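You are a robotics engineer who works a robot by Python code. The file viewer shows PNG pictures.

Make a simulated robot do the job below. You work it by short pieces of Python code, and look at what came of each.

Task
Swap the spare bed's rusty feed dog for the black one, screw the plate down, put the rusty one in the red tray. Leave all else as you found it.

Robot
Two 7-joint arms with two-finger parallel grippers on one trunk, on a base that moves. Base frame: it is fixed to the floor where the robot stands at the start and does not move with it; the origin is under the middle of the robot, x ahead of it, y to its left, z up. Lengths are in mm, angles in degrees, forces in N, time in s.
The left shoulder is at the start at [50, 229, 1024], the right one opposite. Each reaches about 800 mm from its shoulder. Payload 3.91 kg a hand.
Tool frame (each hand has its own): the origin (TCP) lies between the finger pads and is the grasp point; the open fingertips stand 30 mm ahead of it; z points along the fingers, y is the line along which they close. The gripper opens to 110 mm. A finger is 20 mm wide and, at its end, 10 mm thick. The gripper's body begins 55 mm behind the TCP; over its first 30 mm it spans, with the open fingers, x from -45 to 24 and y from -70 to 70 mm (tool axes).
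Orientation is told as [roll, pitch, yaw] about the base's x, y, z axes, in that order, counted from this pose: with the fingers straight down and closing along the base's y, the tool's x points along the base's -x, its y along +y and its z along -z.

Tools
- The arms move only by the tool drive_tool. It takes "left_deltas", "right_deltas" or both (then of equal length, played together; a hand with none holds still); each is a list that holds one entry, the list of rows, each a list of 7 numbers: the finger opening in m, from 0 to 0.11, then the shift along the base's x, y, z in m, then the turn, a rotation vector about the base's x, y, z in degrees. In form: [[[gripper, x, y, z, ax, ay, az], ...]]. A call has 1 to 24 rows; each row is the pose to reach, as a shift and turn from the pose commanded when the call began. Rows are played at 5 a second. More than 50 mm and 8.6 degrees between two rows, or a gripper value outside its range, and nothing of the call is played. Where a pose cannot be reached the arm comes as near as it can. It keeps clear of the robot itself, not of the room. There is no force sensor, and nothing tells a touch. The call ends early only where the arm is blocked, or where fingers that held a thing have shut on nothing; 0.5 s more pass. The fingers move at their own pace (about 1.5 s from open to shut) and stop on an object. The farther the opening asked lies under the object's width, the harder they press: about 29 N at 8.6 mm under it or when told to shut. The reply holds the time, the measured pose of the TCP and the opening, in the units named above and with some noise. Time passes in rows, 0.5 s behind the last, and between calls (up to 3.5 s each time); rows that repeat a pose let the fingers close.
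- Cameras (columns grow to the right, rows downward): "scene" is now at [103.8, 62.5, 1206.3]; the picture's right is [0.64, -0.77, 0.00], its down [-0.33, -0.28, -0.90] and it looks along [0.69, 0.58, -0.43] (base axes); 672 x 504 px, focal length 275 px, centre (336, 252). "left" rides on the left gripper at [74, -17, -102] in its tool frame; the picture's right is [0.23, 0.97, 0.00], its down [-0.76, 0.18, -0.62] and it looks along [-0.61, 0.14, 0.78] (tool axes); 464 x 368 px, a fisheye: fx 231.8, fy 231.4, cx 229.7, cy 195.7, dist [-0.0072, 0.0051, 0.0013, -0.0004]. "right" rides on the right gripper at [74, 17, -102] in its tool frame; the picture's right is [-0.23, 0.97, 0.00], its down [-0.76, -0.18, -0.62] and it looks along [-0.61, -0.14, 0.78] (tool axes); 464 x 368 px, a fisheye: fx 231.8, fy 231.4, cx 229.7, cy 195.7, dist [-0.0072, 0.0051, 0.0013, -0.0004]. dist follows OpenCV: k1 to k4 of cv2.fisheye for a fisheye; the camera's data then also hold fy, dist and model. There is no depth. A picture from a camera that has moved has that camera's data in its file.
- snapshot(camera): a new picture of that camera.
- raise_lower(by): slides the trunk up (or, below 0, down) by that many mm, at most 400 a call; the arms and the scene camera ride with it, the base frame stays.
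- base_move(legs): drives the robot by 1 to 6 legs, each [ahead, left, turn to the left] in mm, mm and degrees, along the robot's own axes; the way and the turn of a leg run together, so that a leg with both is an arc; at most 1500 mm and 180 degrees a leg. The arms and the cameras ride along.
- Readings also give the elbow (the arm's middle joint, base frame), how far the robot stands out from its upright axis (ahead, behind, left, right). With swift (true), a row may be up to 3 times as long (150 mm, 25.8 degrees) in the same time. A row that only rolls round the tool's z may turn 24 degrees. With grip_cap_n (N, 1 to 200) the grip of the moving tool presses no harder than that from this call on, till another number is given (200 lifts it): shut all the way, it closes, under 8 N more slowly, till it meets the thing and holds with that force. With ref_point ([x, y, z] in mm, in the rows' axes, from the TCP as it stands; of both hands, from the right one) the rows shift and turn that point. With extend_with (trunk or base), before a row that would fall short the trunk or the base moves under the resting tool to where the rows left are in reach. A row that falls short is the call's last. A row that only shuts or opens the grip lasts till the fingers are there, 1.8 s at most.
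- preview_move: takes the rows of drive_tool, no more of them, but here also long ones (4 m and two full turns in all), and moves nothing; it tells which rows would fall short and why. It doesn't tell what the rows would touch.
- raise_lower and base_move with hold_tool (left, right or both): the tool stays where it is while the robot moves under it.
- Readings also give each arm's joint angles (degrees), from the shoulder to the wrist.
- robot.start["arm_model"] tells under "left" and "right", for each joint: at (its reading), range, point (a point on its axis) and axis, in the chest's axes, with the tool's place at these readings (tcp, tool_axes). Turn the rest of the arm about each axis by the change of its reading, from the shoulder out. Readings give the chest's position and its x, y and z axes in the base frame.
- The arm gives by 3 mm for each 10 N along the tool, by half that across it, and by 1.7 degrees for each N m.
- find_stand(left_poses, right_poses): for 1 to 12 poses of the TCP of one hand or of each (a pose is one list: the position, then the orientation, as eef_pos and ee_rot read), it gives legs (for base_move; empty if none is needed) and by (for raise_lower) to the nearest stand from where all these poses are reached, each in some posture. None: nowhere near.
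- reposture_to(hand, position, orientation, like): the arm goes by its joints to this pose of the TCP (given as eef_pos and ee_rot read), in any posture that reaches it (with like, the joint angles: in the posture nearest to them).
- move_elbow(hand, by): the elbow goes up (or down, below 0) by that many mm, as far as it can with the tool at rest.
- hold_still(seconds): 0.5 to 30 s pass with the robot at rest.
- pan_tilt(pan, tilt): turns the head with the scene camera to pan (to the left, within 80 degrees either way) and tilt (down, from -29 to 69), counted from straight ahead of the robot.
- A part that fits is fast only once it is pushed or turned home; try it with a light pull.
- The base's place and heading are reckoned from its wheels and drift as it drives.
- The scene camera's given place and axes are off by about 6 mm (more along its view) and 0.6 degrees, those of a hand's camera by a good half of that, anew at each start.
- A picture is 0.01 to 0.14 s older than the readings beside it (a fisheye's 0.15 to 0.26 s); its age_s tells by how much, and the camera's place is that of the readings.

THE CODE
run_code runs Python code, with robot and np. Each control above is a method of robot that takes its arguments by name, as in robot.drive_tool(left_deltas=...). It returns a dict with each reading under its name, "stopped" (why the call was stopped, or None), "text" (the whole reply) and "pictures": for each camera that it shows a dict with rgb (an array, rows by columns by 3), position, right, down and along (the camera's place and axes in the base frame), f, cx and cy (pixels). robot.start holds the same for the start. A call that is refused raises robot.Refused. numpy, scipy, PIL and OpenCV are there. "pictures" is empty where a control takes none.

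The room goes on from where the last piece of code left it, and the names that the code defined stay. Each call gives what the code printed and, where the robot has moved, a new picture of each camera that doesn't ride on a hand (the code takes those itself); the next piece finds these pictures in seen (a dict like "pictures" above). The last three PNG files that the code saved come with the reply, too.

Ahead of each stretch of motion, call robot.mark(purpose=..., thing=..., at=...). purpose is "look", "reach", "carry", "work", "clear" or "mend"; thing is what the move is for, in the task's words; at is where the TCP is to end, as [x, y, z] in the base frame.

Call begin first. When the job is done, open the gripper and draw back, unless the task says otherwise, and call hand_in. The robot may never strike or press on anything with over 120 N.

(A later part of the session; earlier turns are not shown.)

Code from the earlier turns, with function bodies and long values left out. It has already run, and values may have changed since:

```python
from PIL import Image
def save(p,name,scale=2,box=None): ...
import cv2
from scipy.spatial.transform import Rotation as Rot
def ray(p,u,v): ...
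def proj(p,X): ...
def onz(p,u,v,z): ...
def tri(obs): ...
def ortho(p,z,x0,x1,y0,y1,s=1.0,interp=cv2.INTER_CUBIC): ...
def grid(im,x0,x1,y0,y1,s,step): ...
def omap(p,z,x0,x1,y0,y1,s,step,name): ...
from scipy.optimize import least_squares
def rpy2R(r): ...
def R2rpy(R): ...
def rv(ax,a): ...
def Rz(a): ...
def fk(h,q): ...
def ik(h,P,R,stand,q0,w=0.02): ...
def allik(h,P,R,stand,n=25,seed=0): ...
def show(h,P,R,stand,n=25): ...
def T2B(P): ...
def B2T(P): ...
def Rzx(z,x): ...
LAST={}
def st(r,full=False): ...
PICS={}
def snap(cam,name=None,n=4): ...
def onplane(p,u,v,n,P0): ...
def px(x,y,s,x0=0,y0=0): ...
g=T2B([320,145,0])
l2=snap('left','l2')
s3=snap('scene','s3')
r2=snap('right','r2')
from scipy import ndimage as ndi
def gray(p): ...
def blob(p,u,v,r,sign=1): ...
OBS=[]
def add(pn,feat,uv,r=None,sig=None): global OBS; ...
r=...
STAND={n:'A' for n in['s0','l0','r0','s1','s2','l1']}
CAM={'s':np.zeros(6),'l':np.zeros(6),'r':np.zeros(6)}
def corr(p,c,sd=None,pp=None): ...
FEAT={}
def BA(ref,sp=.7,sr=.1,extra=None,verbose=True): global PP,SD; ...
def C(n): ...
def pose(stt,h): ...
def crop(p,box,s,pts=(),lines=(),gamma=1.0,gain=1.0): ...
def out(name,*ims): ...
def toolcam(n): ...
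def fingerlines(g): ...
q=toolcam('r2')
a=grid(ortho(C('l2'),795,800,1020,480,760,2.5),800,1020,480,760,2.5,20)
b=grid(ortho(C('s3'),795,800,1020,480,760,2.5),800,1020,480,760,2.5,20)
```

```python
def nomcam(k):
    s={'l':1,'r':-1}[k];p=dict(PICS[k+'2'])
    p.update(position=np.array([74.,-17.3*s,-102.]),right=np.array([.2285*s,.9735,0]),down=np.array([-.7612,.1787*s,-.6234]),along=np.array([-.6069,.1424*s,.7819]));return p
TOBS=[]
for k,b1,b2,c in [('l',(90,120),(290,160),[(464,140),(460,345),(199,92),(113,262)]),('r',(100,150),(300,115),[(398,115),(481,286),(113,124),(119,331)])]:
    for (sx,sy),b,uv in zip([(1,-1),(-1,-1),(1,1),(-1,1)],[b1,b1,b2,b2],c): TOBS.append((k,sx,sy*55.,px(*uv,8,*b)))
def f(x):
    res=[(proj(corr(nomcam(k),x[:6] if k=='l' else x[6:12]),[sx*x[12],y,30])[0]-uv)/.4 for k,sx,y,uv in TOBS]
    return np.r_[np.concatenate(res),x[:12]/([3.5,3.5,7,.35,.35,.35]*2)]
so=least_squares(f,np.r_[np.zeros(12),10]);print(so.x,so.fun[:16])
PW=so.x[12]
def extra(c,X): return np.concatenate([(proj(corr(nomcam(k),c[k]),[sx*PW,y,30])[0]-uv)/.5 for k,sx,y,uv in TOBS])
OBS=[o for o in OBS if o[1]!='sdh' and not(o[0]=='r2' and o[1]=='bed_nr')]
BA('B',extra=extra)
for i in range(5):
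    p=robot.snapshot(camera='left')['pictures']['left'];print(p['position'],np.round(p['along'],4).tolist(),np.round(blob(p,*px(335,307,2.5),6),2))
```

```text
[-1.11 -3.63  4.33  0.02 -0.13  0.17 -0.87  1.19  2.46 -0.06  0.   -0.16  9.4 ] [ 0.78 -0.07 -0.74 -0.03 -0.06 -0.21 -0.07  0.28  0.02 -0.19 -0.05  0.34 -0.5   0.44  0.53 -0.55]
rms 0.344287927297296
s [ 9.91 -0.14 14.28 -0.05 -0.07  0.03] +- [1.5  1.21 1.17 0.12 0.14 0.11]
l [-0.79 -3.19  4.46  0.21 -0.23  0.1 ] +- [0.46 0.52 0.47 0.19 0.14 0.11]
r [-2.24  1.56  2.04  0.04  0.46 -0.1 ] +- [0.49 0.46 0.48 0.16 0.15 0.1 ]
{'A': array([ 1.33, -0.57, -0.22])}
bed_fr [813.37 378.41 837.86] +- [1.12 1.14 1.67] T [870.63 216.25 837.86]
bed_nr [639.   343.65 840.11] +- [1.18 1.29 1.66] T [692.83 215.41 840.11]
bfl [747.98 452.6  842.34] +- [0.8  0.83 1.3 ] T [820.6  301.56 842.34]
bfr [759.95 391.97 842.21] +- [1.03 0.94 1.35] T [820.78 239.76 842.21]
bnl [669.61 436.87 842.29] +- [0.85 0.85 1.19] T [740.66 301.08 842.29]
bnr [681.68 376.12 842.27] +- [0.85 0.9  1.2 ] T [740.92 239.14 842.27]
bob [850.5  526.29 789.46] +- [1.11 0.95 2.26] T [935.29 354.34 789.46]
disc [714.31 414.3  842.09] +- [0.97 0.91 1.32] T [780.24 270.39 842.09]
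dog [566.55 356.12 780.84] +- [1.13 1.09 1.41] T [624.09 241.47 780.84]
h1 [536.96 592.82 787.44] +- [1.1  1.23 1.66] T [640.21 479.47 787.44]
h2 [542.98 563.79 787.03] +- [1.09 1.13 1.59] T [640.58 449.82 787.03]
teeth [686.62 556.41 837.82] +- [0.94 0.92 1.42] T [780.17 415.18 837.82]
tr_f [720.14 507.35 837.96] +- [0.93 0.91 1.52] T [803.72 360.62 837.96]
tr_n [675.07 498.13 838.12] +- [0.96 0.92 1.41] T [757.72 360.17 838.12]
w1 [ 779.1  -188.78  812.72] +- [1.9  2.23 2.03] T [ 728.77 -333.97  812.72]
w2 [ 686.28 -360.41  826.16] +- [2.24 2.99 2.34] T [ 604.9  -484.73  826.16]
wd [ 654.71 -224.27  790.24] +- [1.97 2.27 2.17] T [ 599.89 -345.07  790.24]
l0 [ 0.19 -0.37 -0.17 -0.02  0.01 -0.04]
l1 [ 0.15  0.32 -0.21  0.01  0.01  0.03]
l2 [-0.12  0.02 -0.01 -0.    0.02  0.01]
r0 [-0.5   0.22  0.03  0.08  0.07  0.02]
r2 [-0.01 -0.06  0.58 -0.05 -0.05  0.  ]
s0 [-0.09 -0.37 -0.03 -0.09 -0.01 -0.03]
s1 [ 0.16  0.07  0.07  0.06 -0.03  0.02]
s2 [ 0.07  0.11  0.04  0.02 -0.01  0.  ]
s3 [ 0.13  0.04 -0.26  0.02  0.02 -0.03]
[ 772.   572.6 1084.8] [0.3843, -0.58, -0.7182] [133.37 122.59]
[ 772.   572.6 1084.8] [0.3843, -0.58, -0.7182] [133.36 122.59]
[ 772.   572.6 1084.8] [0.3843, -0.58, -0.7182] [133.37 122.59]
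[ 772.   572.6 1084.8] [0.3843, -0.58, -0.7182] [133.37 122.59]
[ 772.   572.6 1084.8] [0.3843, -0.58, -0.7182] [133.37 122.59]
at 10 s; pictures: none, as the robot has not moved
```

```python
from scipy.spatial.transform import Slerp
CMD={h:list(pose(LAST,h))+[110.] for h in('left','right')}
LOG=[]
def ang(A,B): return np.degrees(Rot.from_matrix(A@B.T).magnitude())
def path(h,wps,v,w):
    W=[tuple(CMD[h])]
    for x in wps: W.append((np.array(x[0],float) if x[0] is not None else W[-1][0],x[1] if x[1] is not None else W[-1][1],x[2] if len(x)>2 and x[2] is not None else W[-1][2],x[3] if len(x)>3 else v))
    T=np.r_[0,np.cumsum([max(np.linalg.norm(b[0]-a[0])/b[3],ang(a[1],b[1])/w,1e-3) for a,b in zip(W[:-1],W[1:])])]
    return W,T
def sample(W,T,n,ease=True):
    wt=np.ones(n)
    if ease and n>=4: wt[0]=.55;wt[-1]=.45
    t=np.minimum(np.cumsum(wt)/wt.sum()*T[-1],T[-1])
    P=np.stack([np.interp(t,T,[x[0][i] for x in W]) for i in range(3)],1)
    Rs=Slerp(T,Rot.from_matrix([x[1] for x in W]))(t).as_matrix()
    return list(zip(P,Rs,np.interp(t,T,[x[2] for x in W])))
def rows(h,seq):
    P0,Rr,_=CMD[h]
    return [[[float(np.clip(g,0,110))/1000]+((P-P0)/1000).tolist()+np.degrees(Rot.from_matrix(R@Rr.T).as_rotvec()).tolist() for P,R,g in seq]]
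def play(seqs,preview=False,quiet=False,**kw):
    a={h+'_deltas':rows(h,s) for h,s in seqs.items()}
    if preview:
        r=robot.preview_move(**a);print(r['text']);return r
    r=robot.drive_tool(**a,**kw)
    for h,s in seqs.items(): CMD[h]=[np.array(s[-1][0]),np.array(s[-1][1]),float(s[-1][2])]
    if quiet: LAST.update({k:v for k,v in r.items() if k not in('pictures','text')})
    else: st(r)
    ex=[l for l in r['text'].split('\n') if l.split(':')[0] not in robot.start]
    if ex or r.get('stopped'): print('!!',ex,r.get('stopped'))
    for h in CMD:
        P,R=pose(r,h);e=(P-CMD[h][0],np.degrees(Rot.from_matrix(R@CMD[h][1].T).as_rotvec()));LOG.append((r['time'],h,h in seqs,*e,r['chest position']))
        if not quiet or h in seqs: print('  err',h,*e)
    return r
def move(left=None,right=None,v=42,w=7.8,n=None,**kw):
    pt={h:path(h,x,v,w) for h,x in(('left',left),('right',right)) if x}
    Tm=max(T[-1] for W,T in pt.values())
    if n is None: n=int(np.ceil(Tm-1e-6)) if Tm<=3 else int(np.ceil(Tm+1))
    assert n<=24,n
    return play({h:sample(W,T,n) for h,(W,T) in pt.items()},**kw)
def grip(h,g,**kw): return play({h:[(CMD[h][0],CMD[h][1],g)]},**kw)
def shot(name,n=4):
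    cam={'l':'left','r':'right','s':'scene'}[name[0]];robot.snapshot(camera=cam);p=snap(cam,name,n);STAND[name]=CUR;p['cmd']={h:[np.copy(x) for x in CMD[h]] for h in CMD};return C(name)
CUR='B'
RS=rv([0,1,0],-5)@rpy2R([0,0,-91.5]);HC=np.array([911,588,795.])
pre=HC-RS[:,2]*(21+60)
robot.mark(purpose='reach',thing='screwdriver',at=(HC-RS[:,2]*21).round().tolist())
r=move(left=[([893,580,915],RS,60),(pre,RS,60)])
print(r['pictures'].keys())
q=shot('l3');save(q,'l.png',2.5);print(toolcam('l3')['position'])
```

```text
left [904.3, 588.7, 876.1] [4.8, 0.0, -91.1] gap 60.2 q [60, 43, -45, 55, 59, -90, -86] elbT [ 689.  478. 1047.]
right [647.8, 193.4, 1182.2] [0.1, 0.0, -4.4] gap 110.0 q [112, 8, -74, 92, -66, 108, -90] elbT [ 581. -205. 1274.]
t 11.9 base [296.3, 189.7, -4.4] chest [293.8, 190.7, 1150.2]
!! ["left joints allow a turn about the tool's z of: [90.0, -300.0]"] None
  err left [0.36 0.7  0.41] [-0.13  0.2   0.39]
  err right [-0.1  0.1  0. ] [0. 0. 0.]
dict_keys([])
[  73.82  -17.41 -101.21]
at 12 s; pictures: scene, l.png
```

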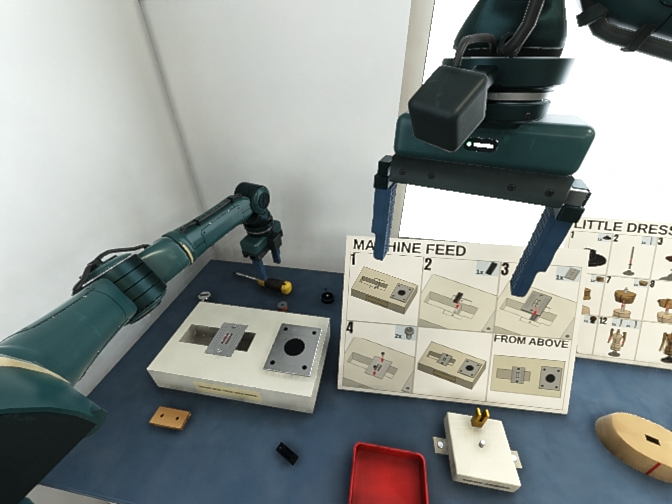

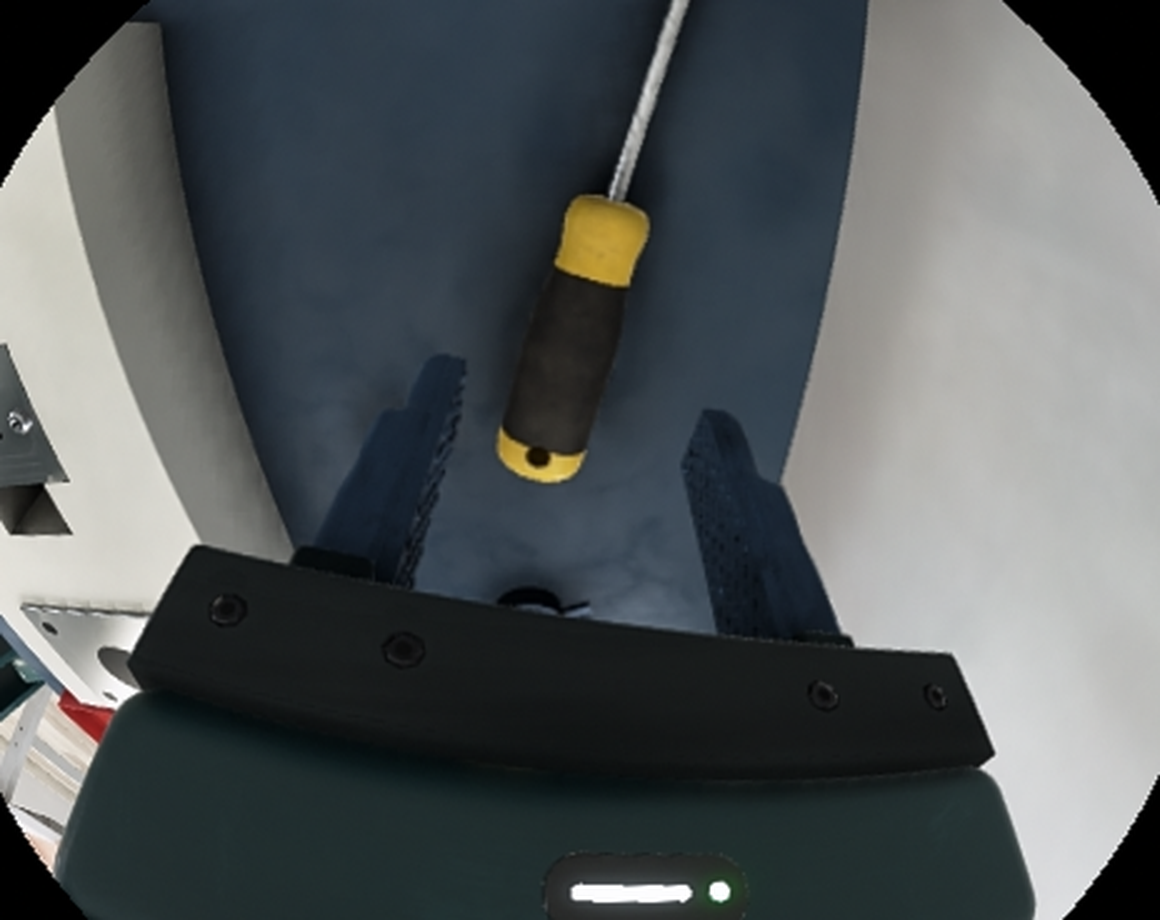

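```python
s4=shot('s4');r3=shot('r3')
print(PICS['l2']['position'],PICS['s3']['position'],PICS['s4']['position'],PICS['r2']['position'],PICS['r3']['position'])
print('hole',tri([(C('l3'),*px(538,457,2.5)),(C('l2'),*px(712,211,2.5))]))
print('shaft root',tri([(C('l3'),*px(617,199,2.5)),(C('l2'),*px(793,68,2.5))]))
print('bed back-left top',onz(C('l3'),*px(160,23,2.5),778),B2T(onz(C('l3'),*px(160,23,2.5),778)),B2T(onz(C('l3'),*px(250,440,2.5),778)),B2T(onz(C('l3'),*px(140,430,2.5),838)),B2T(onz(C('l3'),*px(62,150,2.5),838)))
bx=(860,970,510,750)
ims=[grid(ortho(C(n),794,*bx,4),*bx,4,20) for n in('l3','l2','s4')]
Image.fromarray(np.vstack(ims)).save('m.png')
```

```text
[ 772.   572.6 1084.8] [ 411.3  220.6 1318.4] [ 411.3  220.7 1318.4] [ 575.3  217.8 1282.4] [ 575.2  217.8 1282.4]
hole (array([904. , 547.7, 808.9]), [0.0, 0.0])
shaft root (array([911.6, 636.7, 795.7]), [1.1, 1.1])
bed back-left top [752.1  685.74 778.  ] [869.12 529.63 778.  ] [869.48 359.32 778.  ] [867.64 405.07 838.  ] [870.34 492.58 838.  ]
at 12 s; pictures: m.png
```

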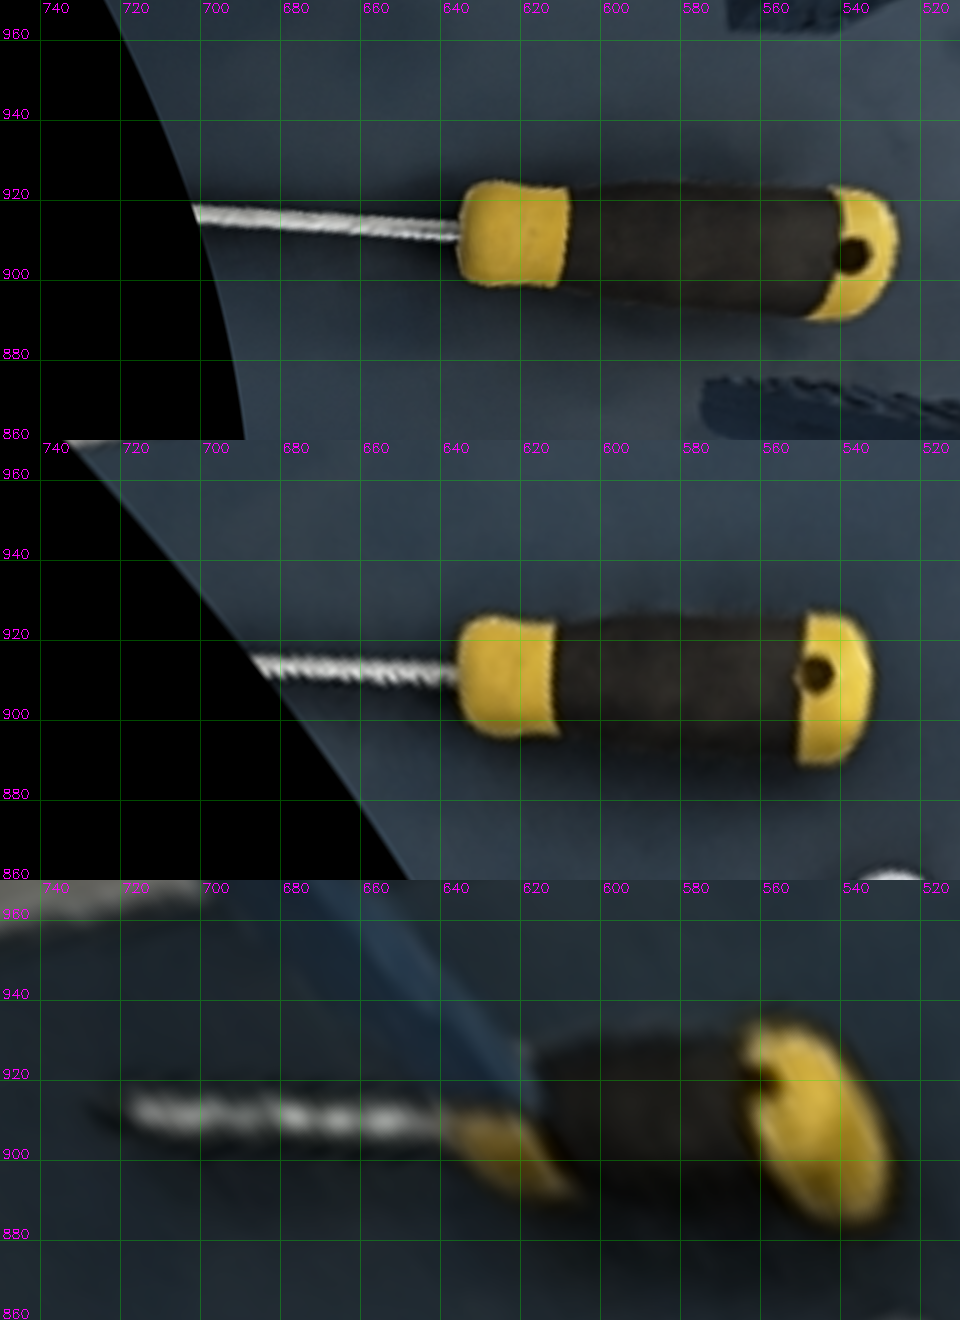

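```python
RS=Rz(-3.5)@rv([0,1,0],-5)@rpy2R([0,0,-90.3]);HC=np.array([909.3,589,793.5])
SDG=HC-RS[:,2]*20
r=move(left=[(SDG,RS,48)],n=4)
q=shot('l4')
r=grip('left',0)
q2=shot('l5');out('l.png',crop(q,(0,0,464,300),1.6),crop(q2,(0,0,464,300),1.6))
```

```text
left [908.3, 589.0, 813.8] [4.8, -0.1, -93.8] gap 47.0 q [57, 39, -46, 46, 58, -82, -92] elbT [ 694.  457. 1024.]
right [647.9, 193.4, 1182.2] [0.1, 0.0, -4.4] gap 110.0 q [112, 8, -74, 92, -66, 108, -90] elbT [ 581. -205. 1274.]
t 13.3 base [296.3, 189.7, -4.4] chest [293.9, 190.8, 1150.2]
!! ["left joints allow a turn about the tool's z of: [80.0, -280.0]"] None
  err left [ 0.74 -0.11  0.38] [-0.11  0.21 -0.  ]
  err right [0.  0.1 0. ] [0. 0. 0.]
left [908.4, 588.8, 814.0] [4.8, -0.1, -93.8] gap 31.8 q [57, 39, -46, 46, 58, -82, -92] elbT [ 694.  457. 1024.]
right [647.8, 193.4, 1182.2] [0.1, 0.0, -4.4] gap 110.0 q [112, 8, -74, 92, -66, 108, -90] elbT [ 581. -205. 1274.]
t 14.1 base [296.3, 189.7, -4.4] chest [293.8, 190.8, 1150.2]
!! ["left joints allow a turn about the tool's z of: [80.0, -280.0]"] None
  err left [ 0.84 -0.31  0.58] [-0.11  0.21 -0.  ]
  err right [-0.1  0.1  0. ] [0. 0. 0.]
at 14 s; pictures: scene, l.png
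```

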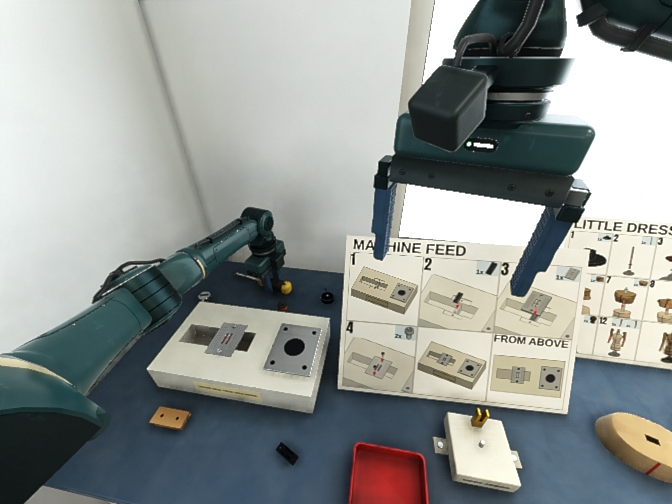

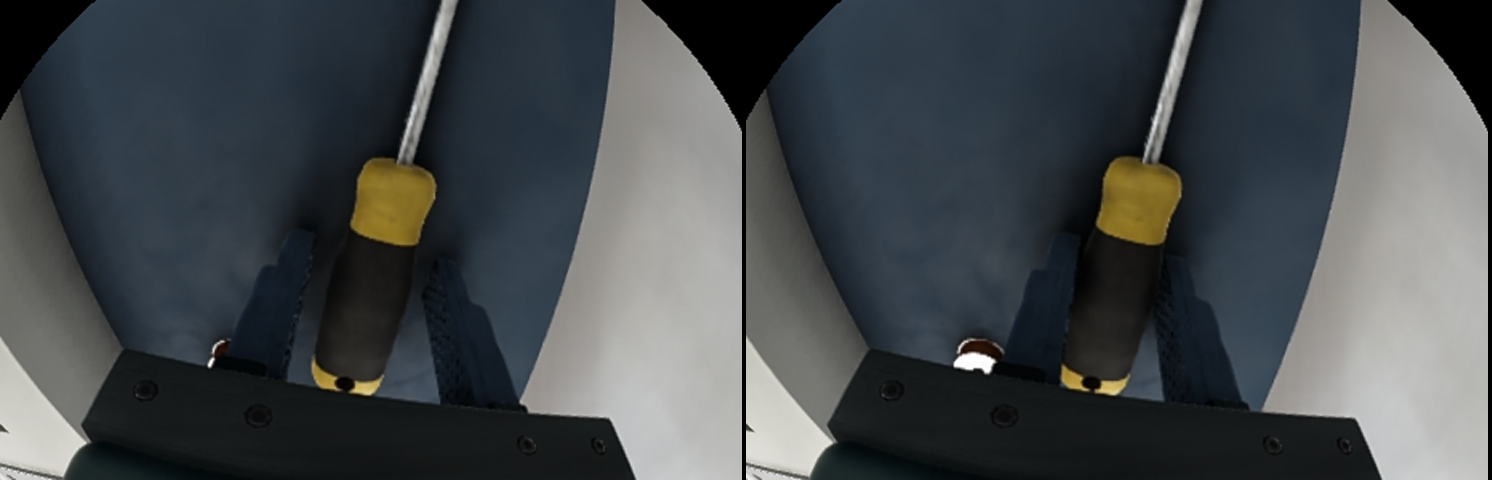

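```python
def stand(): 
    c=LAST['chest position'];a=np.array(LAST['chest axes'])[0];return (c[0],c[1],np.degrees(np.arctan2(a[1],a[0])),c[2])
def R2W(P): s=stand();return Rz(s[2])@np.array(P,float)+[s[0],s[1],0]
def simpath(h,wps,v=42,w=7.8,S=None,q=None):
    W,T=path(h,wps,v,w);q=np.array(LAST[h+'_joint angles']) if q is None else q;n=int(T[-1])+1
    for i,(P,R,g) in enumerate(sample(W,T,n)):
        q,e,el=ik(h,P,R,S or stand(),q)
        if i%3==0 or i==n-1 or e>1: print(h,i,q.round(0),'e%.1f'%e,'elT',B2T(el).round(0))
SB=stand();print(SB)
H=Rz(SB[2]);a=np.radians(45)
RLh=H@Rzx([0,-np.sin(a),-np.cos(a)],[0,np.cos(a),-np.sin(a)]);PLh=R2W([390,70,1075])
RRh=H@Rzx([0,np.cos(a),-np.sin(a)],[-1,0,0]);HCh=PLh+20*RLh[:,2]
PRpre=HCh-RRh[:,2]*120
wl=[(SDG+[-4,0,60],RS),(SDG+[-50,-25,140],RS),(PLh,RLh)];wr=[(PRpre,RRh,56)]
simpath('left',wl);simpath('right',wr)
r=move(left=wl,right=wr,preview=True)
```

```text
(293.8, 190.8, np.float64(-4.387280298643754), 1150.2)
left 0 [ 58.  41. -45.  50.  58. -86. -90.] e0.0 elT [ 691.  468. 1034.]
left 3 [  59.   51.  -41.   76.   64. -102.  -77.] e0.0 elT [ 672.  515. 1059.]
left 6 [  55.   51.  -34.   94.   79. -107.  -58.] e0.0 elT [ 667.  516. 1046.]
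left 9 [  53.   45.  -30.  107.   90. -104.  -39.] e0.0 elT [ 674.  491. 1026.]
left 12 [ 52.  34. -29. 117.  93. -95. -22.] e0.0 elT [ 688.  441. 1003.]
left 13 [ 52.  32. -30. 119.  93. -94. -19.] e0.0 elT [ 690.  431. 1000.]
right 0 [110.  12. -72.  94. -67. 104. -90.] e0.0 elT [ 577. -222. 1261.]
right 3 [ 95.  31. -63. 109. -71.  84. -97.] e0.0 elT [ 536. -316. 1181.]
right 5 [  85.   39.  -58.  113.  -71.   74. -104.] e0.0 elT [ 505. -347. 1139.]
every row is in reach
at 14 s; pictures: scene
```

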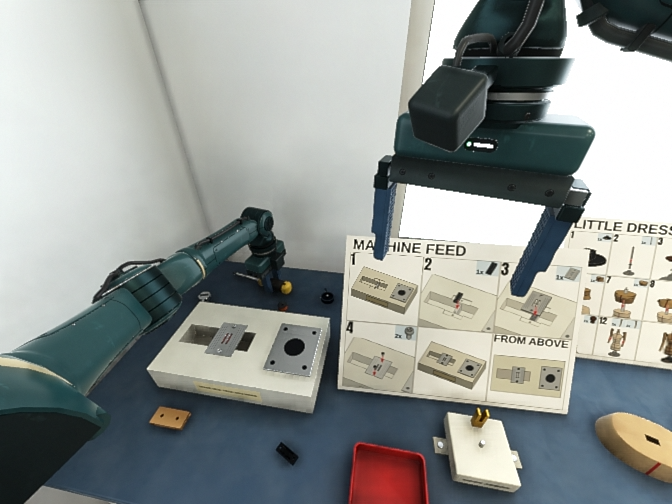

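```python
wl=[(SDG+[-4,0,60],RS),(SDG+[-50,-20,135],RS),(T2B([810,355,1015]),H@Rzx([0,-.2,-1],[0,1,0])),(T2B([750,270,1050]),H@Rzx([0,-.45,-1],[0,1,0])),(PLh,RLh)]
robot.mark(purpose='carry',thing='screwdriver',at=PLh.round().tolist())
r=move(left=wl,right=wr)
ql=shot('l6');qr=shot('r6');qs=shot('s6')
out('l.png',crop(ql,(0,0,464,300),1.6),crop(qr,(0,0,464,300),1.6));out('s.png',crop(qs,(250,130,560,400),4))
```

```text
left [688.0, 230.3, 1076.1] [0.1, -44.7, -94.7] gap 31.8 q [60, 40, -40, 119, 98, -83, -20] elbT [ 699.  464. 1042.]
right [680.6, 133.0, 1145.6] [44.9, 0.0, -4.2] gap 57.6 q [88, 41, -63, 114, -69, 71, -105] elbT [ 502. -350. 1154.]
t 17.8 base [296.3, 189.8, -4.4] chest [293.9, 190.8, 1150.1]
!! ["left joints allow a turn about the tool's z of: [150.0, -190.0]", "right joints allow a turn about the tool's z of: [340.0, -70.0]"] None
  err left [-0.01 -0.46  1.1 ] [ 0.29 -0.09 -0.24]
  err right [ 0.16  0.94 -0.11] [-0.1   0.01  0.19]
at 18 s; pictures: scene, l.png, s.png
```

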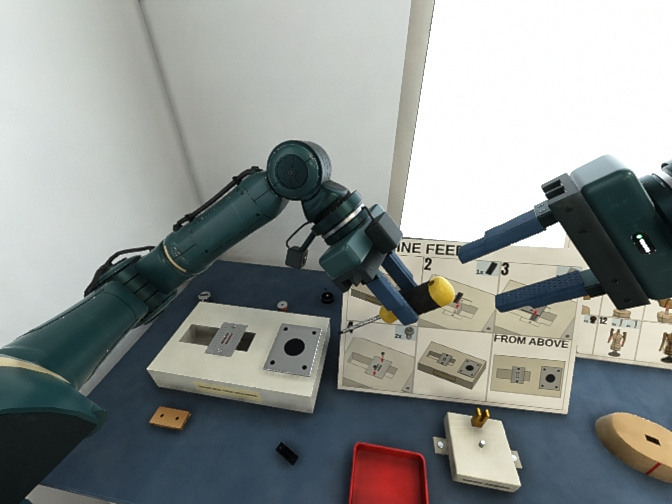

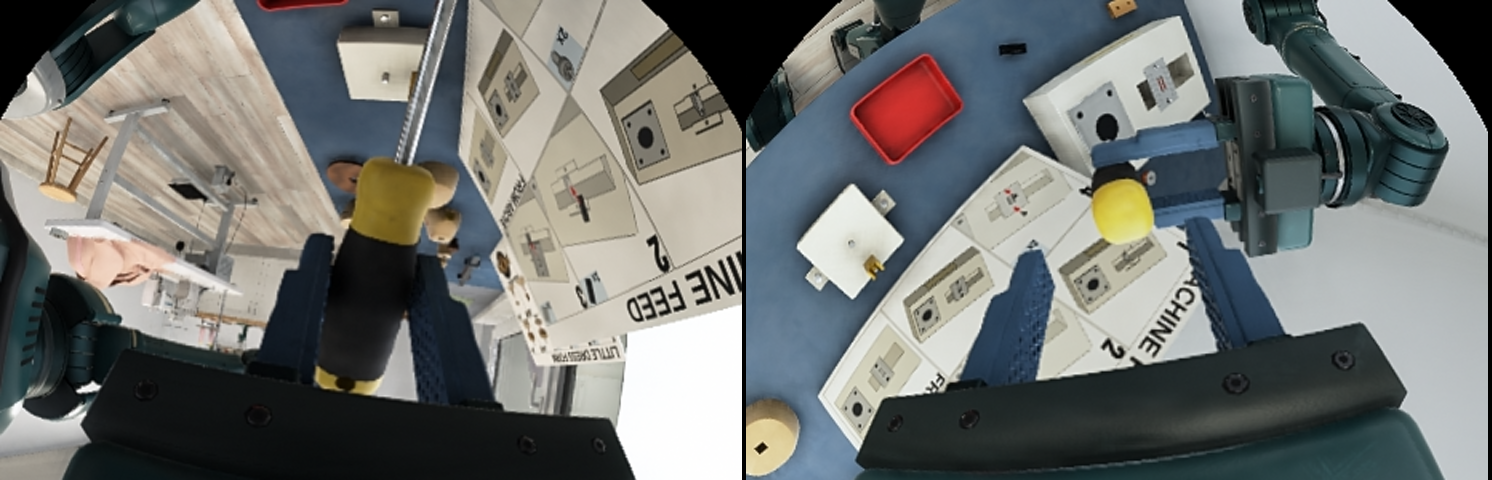

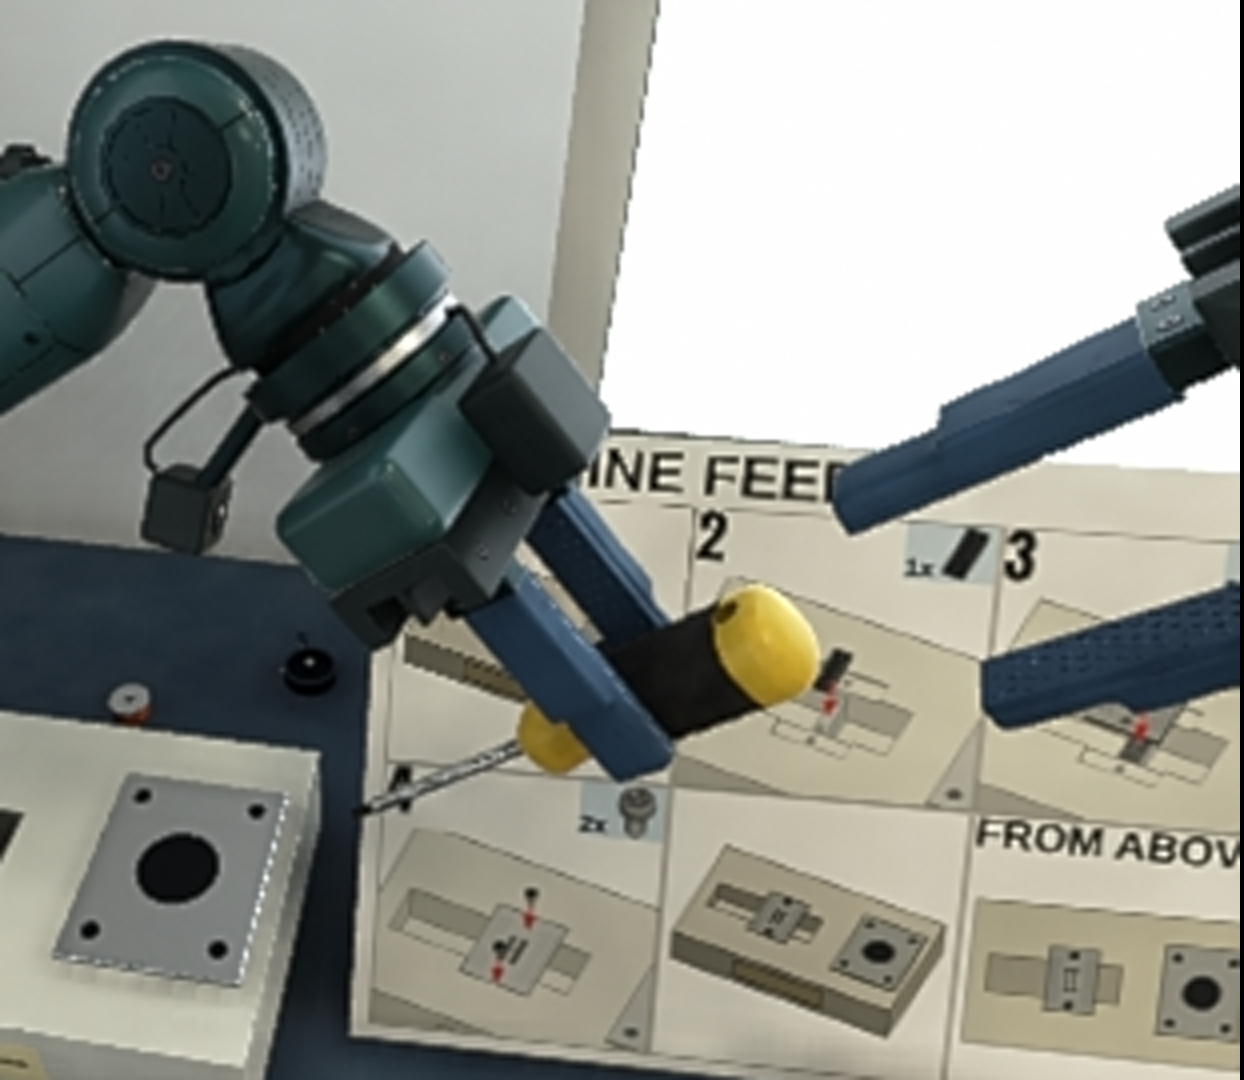

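```python
def slab(p,O,ex,ey,a0,a1,b0,b1,s,step=None,gamma=1.,gain=1.,raw=False):
    # picture: a to the right, b upward
    A,B=np.meshgrid(a0+np.arange(int((a1-a0)*s))/s,b1-np.arange(int((b1-b0)*s))/s)
    X=np.array(O,float)+A.reshape(-1,1)*np.array(ex)+B.reshape(-1,1)*np.array(ey)
    uv=proj(p,X).reshape(A.shape+(2,)).astype(np.float32)
    im=np.stack([ndi.map_coordinates(np.asarray(p['rgb'],float)[...,c],[uv[...,1],uv[...,0]],order=3) for c in range(3)],-1)
    if raw: return im
    im=(255*np.clip(im*gain/255,0,1)**gamma).astype(np.uint8)
    if step:
        ov=im.copy()
        for a in np.arange(np.ceil(a0/step)*step,a1+.01,step): c=int(round((a-a0)*s));cv2.line(ov,(c,0),(c,im.shape[0]),(0,255,0) if a else (255,0,0),1)
        for b in np.arange(np.ceil(b0/step)*step,b1+.01,step): c=int(round((b1-b)*s));cv2.line(ov,(0,c),(im.shape[1],c),(0,255,0) if b else (255,0,0),1)
        im=cv2.addWeighted(im,.7,ov,.3,0)
        for a in np.arange(np.ceil(a0/step)*step,a1+.01,step): cv2.putText(im,'%g'%a,(int((a-a0)*s)+2,11),0,.4,(255,0,255),1)
        for b in np.arange(np.ceil(b0/step)*step,b1+.01,step): cv2.putText(im,'%g'%b,(2,int((b1-b)*s)-2),0,.4,(255,0,255),1)
    return im
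P,R=pose(LAST,'left')
a=slab(qs,P,R[:,0],R[:,2],-70,150,-5,45,6,10);b=slab(ql,P+R[:,2]*22,R[:,0],R[:,1],-70,150,-25,25,6,10)
c=slab(qr,P-R[:,0]*42,R[:,2],R[:,1],-70,150,-30,30,6,10)
Image.fromarray(np.vstack([a,b,c])).save('m.png')
print(R.T@(qs['position']-P),R.T@(qr['position']-P),toolcam('l6')['position'],toolcam('r6')['position'])
out('a.png',crop(ql,(335,10,375,60),16),crop(ql,(325,80,400,200),6))
```

```text
[-190.38 -259.74 -141.46] [-220.34  -70.23    4.6 ] [  74.85  -17.29 -103.23] [  73.29   16.98 -102.37]
at 18 s; pictures: m.png, a.png
```

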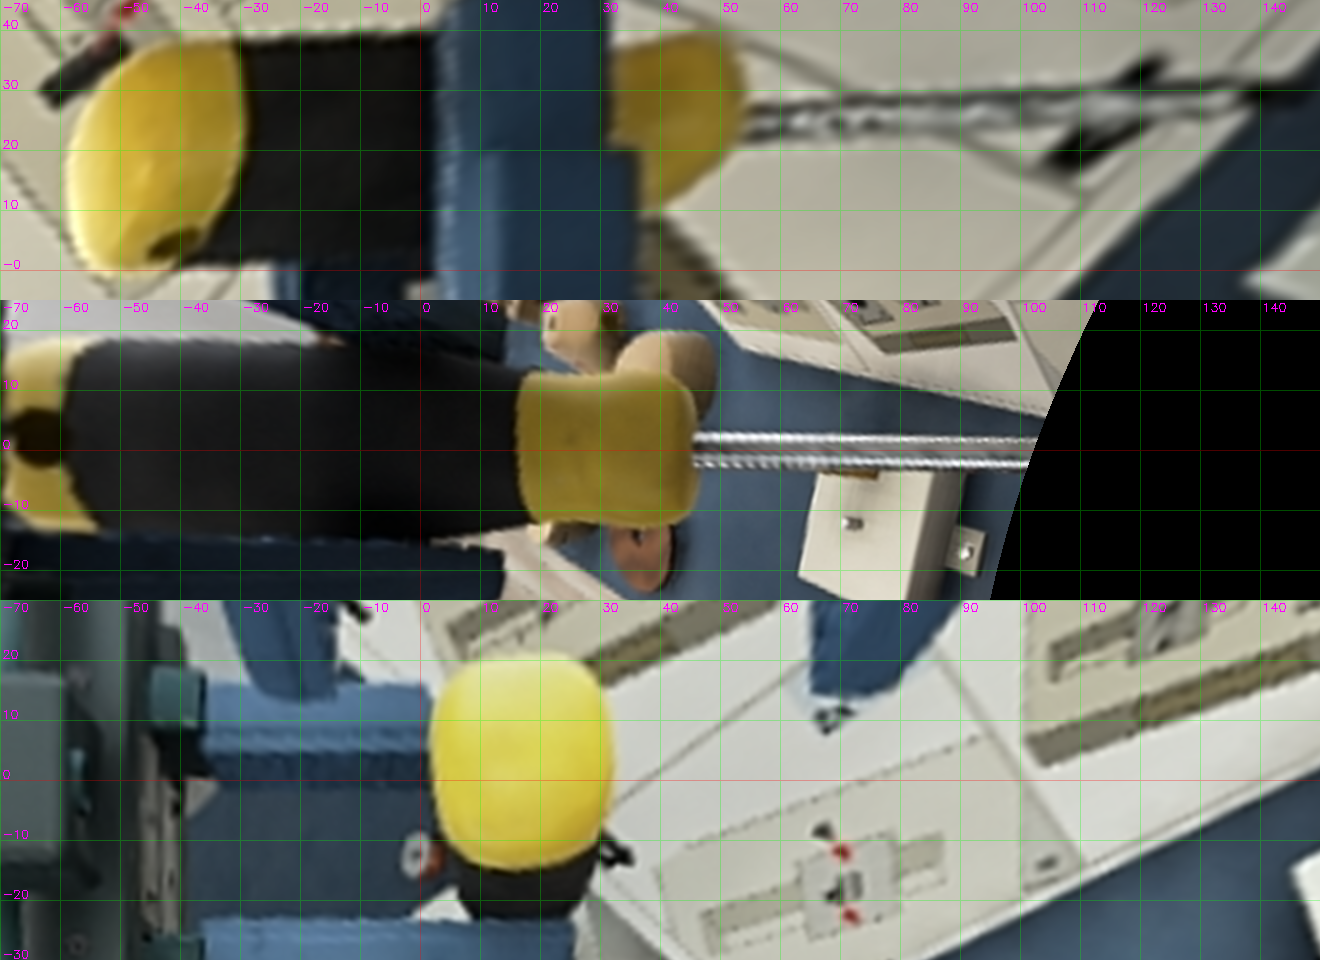

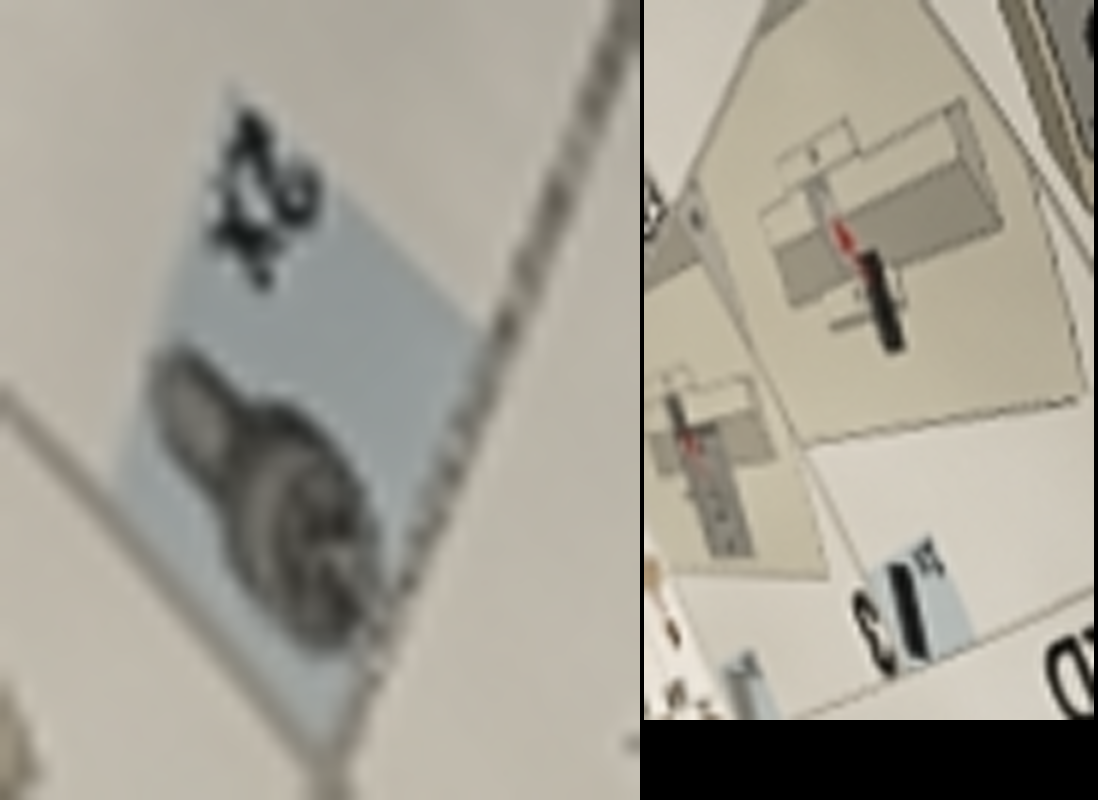

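```python
P,R=pose(LAST,'left')
ax=R@np.array([1,-.011,.06]);ax/=np.linalg.norm(ax);A0=P+R@np.array([-42,1.2,17.5])
Rg=Rzx(ax,-R[:,1]);Pg=A0+ax*14
print(ang(Rg,RRh))
Pm,Rm=pose(LAST,'right');eP=Pm-CMD['right'][0];eR=Rm@CMD['right'][1].T
wr=[(Pg-eP-ax*65,eR.T@Rg,48),(Pg-eP,eR.T@Rg,44)]
move(right=wr,v=22,preview=True)
robot.mark(purpose='reach',thing='screwdriver',at=Pg.round().tolist())
r=move(right=wr,v=22)
Pm,Rm=pose(LAST,'right');print(Rg.T@(Pm-Pg),Rg.T@Rm[:,2])
ql=shot('l7');qr=shot('r7');qs=shot('s7')
out('l.png',crop(ql,(130,60,330,280),3.5,gamma=.6),crop(qr,(130,60,330,280),3.5,gamma=.6))
```

```text
3.1631728625411473
every row is in reach
left [687.9, 230.0, 1075.6] [0.1, -44.7, -94.7] gap 31.8 q [59, 41, -40, 119, 98, -83, -20] elbT [ 693.  468. 1040.]
right [686.5, 196.1, 1080.7] [41.6, 0.1, -4.4] gap 43.8 q [86, 31, -72, 112, -81, 65, -99] elbT [ 543. -315. 1138.]
t 19.3 base [296.3, 189.7, -4.4] chest [294.9, 189.4, 1153.5]
!! ["right joints allow a turn about the tool's z of: [350.0, -70.0]"] None
  err left [-0.11 -0.76  0.6 ] [ 0.29 -0.09 -0.24]
  err right [ 0.28 -0.46 -2.19] [-0.39 -0.27 -0.  ]
[-0.23 -2.42  0.62] [-0.01 -0.    1.  ]
at 19 s; pictures: scene, l.png
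```

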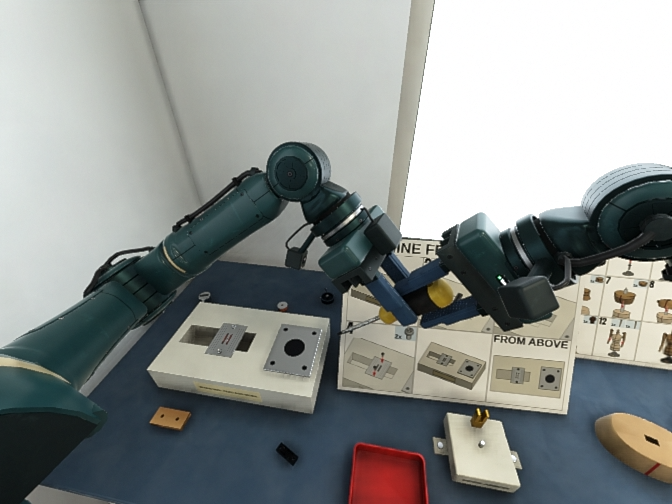

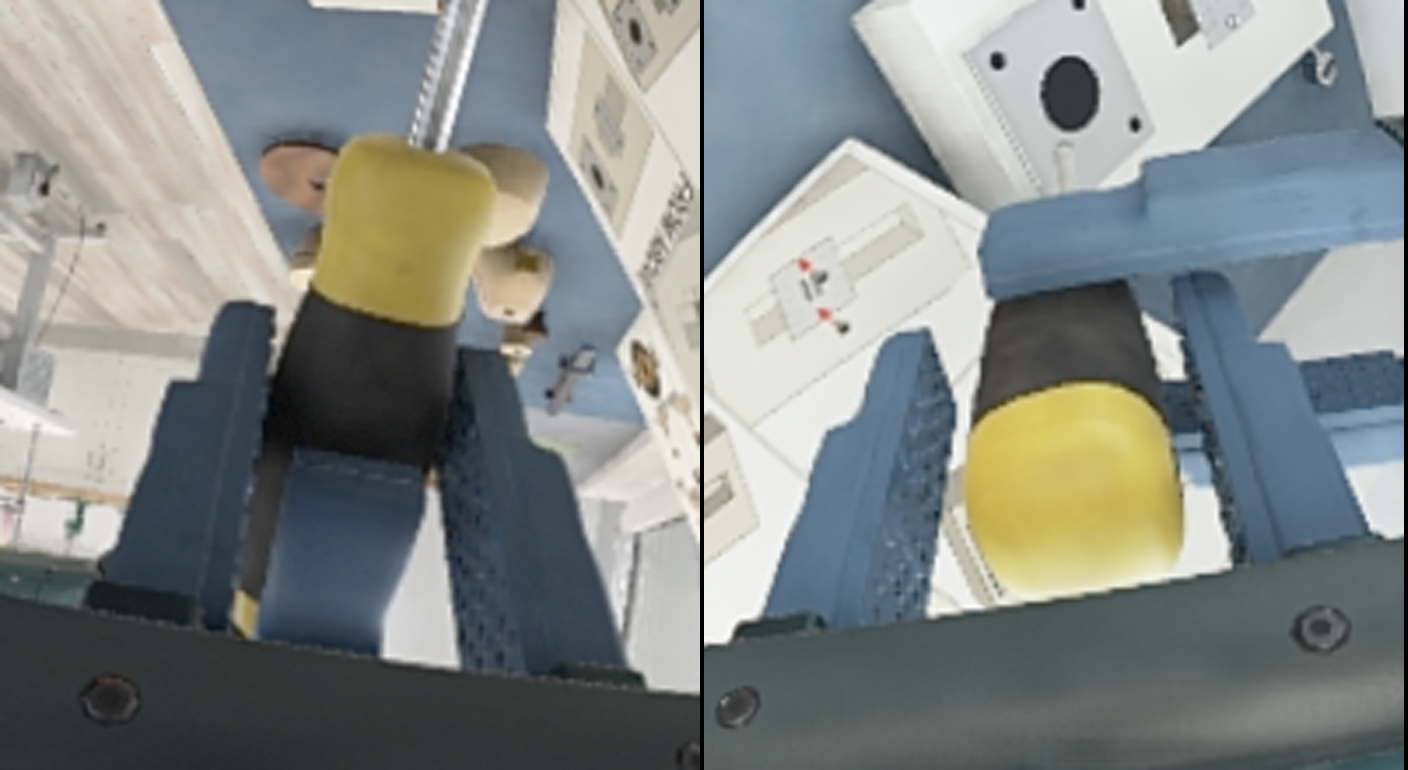

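```python
def TC(n):  # picture n with its calibrated camera in the tool frame
    q=corr(nomcam(n[0]),CAM[n[0]]);q['rgb']=PICS[n]['rgb'];return q
ex,ey,ez=np.eye(3)
a=slab(TC('l7'),[2,0,0],ey,ez,-25,25,-20,35,12,5,gamma=.6)
b=slab(TC('r7'),[0,0,0],ey,ez,-30,30,-35,20,12,5,gamma=.6)
out('m.png',a,b)
out('a.png',slab(TC('r7'),[0,0,0],ey,ez,-20,20,120,185,10,5))
for n in['l3','l4','l5','l6','l7','r3','r6','r7']:
    h={'l':'left','r':'right'}[n[0]];P,R,_=PICS[n]['cmd'][h];Pm,Rm=pose(PICS[n]['state'],h)
    print(n,'cam-cmd',PICS[n]['position']-(P+R@nomcam(n[0])['position']),'tcp-cmd',Pm-P)
```

```text
l3 cam-cmd [ 0.15  0.57 -0.47] tcp-cmd [0.36 0.7  0.41]
l4 cam-cmd [0.81 2.37 2.54] tcp-cmd [ 0.74 -0.11  0.38]
l5 cam-cmd [0.81 2.17 2.74] tcp-cmd [ 0.84 -0.31  0.58]
l6 cam-cmd [0.62 0.93 2.  ] tcp-cmd [-0.01 -0.46  1.1 ]
l7 cam-cmd [ 0.42 -0.07  2.6 ] tcp-cmd [-0.11 -0.76  0.6 ]
r3 cam-cmd [-0.23  1.75 -1.83] tcp-cmd [-0.1  0.1  0. ]
r6 cam-cmd [1.03 0.3  0.03] tcp-cmd [ 0.16  0.94 -0.11]
r7 cam-cmd [ 0.49 -0.3  -1.71] tcp-cmd [ 0.28 -0.46 -2.19]
at 19 s; pictures: m.png, a.png
```

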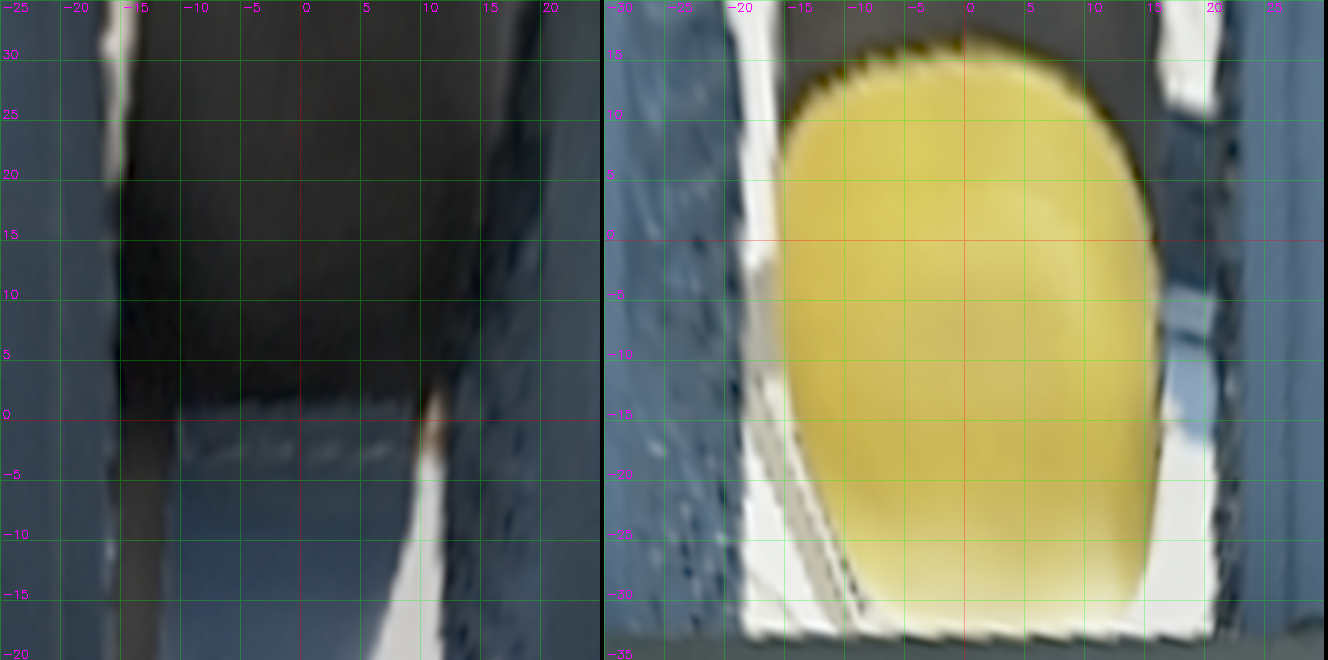

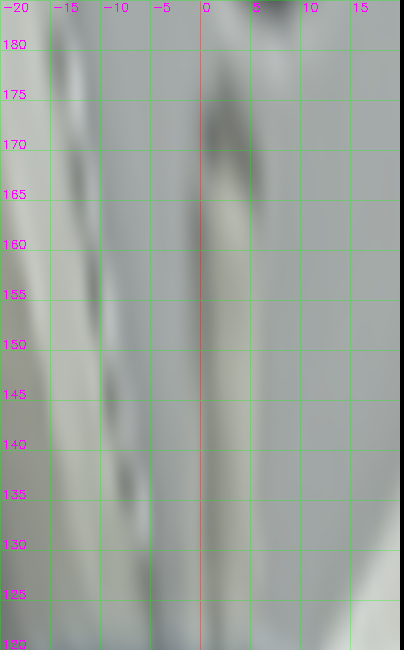

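```python
HAND={h:[np.copy(x) for x in CMD[h]] for h in CMD};HAND['stand']=SB
r=grip('right',0,quiet=True);print(LAST['right_finger_gap'])
robot.mark(purpose='clear',thing='screwdriver',at=(CMD['left'][0]-CMD['left'][1][:,2]*70).round().tolist())
r=grip('left',50,quiet=True)
ql=shot('l8');qr=shot('r8');qs=shot('s8')
out('l.png',crop(ql,(130,0,330,280),3,gamma=.6),crop(qr,(130,0,330,280),3,gamma=.6))
out('a.png',slab(TC('r8'),[0,0,0],ey,ez,-20,20,120,185,10,5),slab(TC('l8'),[0,0,22],ex,ey,-30,110,-30,30,6,10))
print(LAST['right_finger_gap'],LAST['left_finger_gap'])
```

```text
!! ["right joints allow a turn about the tool's z of: [350.0, -70.0]"] None
  err right [-1.32  2.64 -1.19] [-0.08 -0.19  0.1 ]
29.3
!! ["left joints allow a turn about the tool's z of: [150.0, -190.0]"] None
  err left [ 2.59 -0.06  1.2 ] [-0.21 -0.12 -0.27]
29.3 49.9
at 21 s; pictures: scene, l.png, a.png
```

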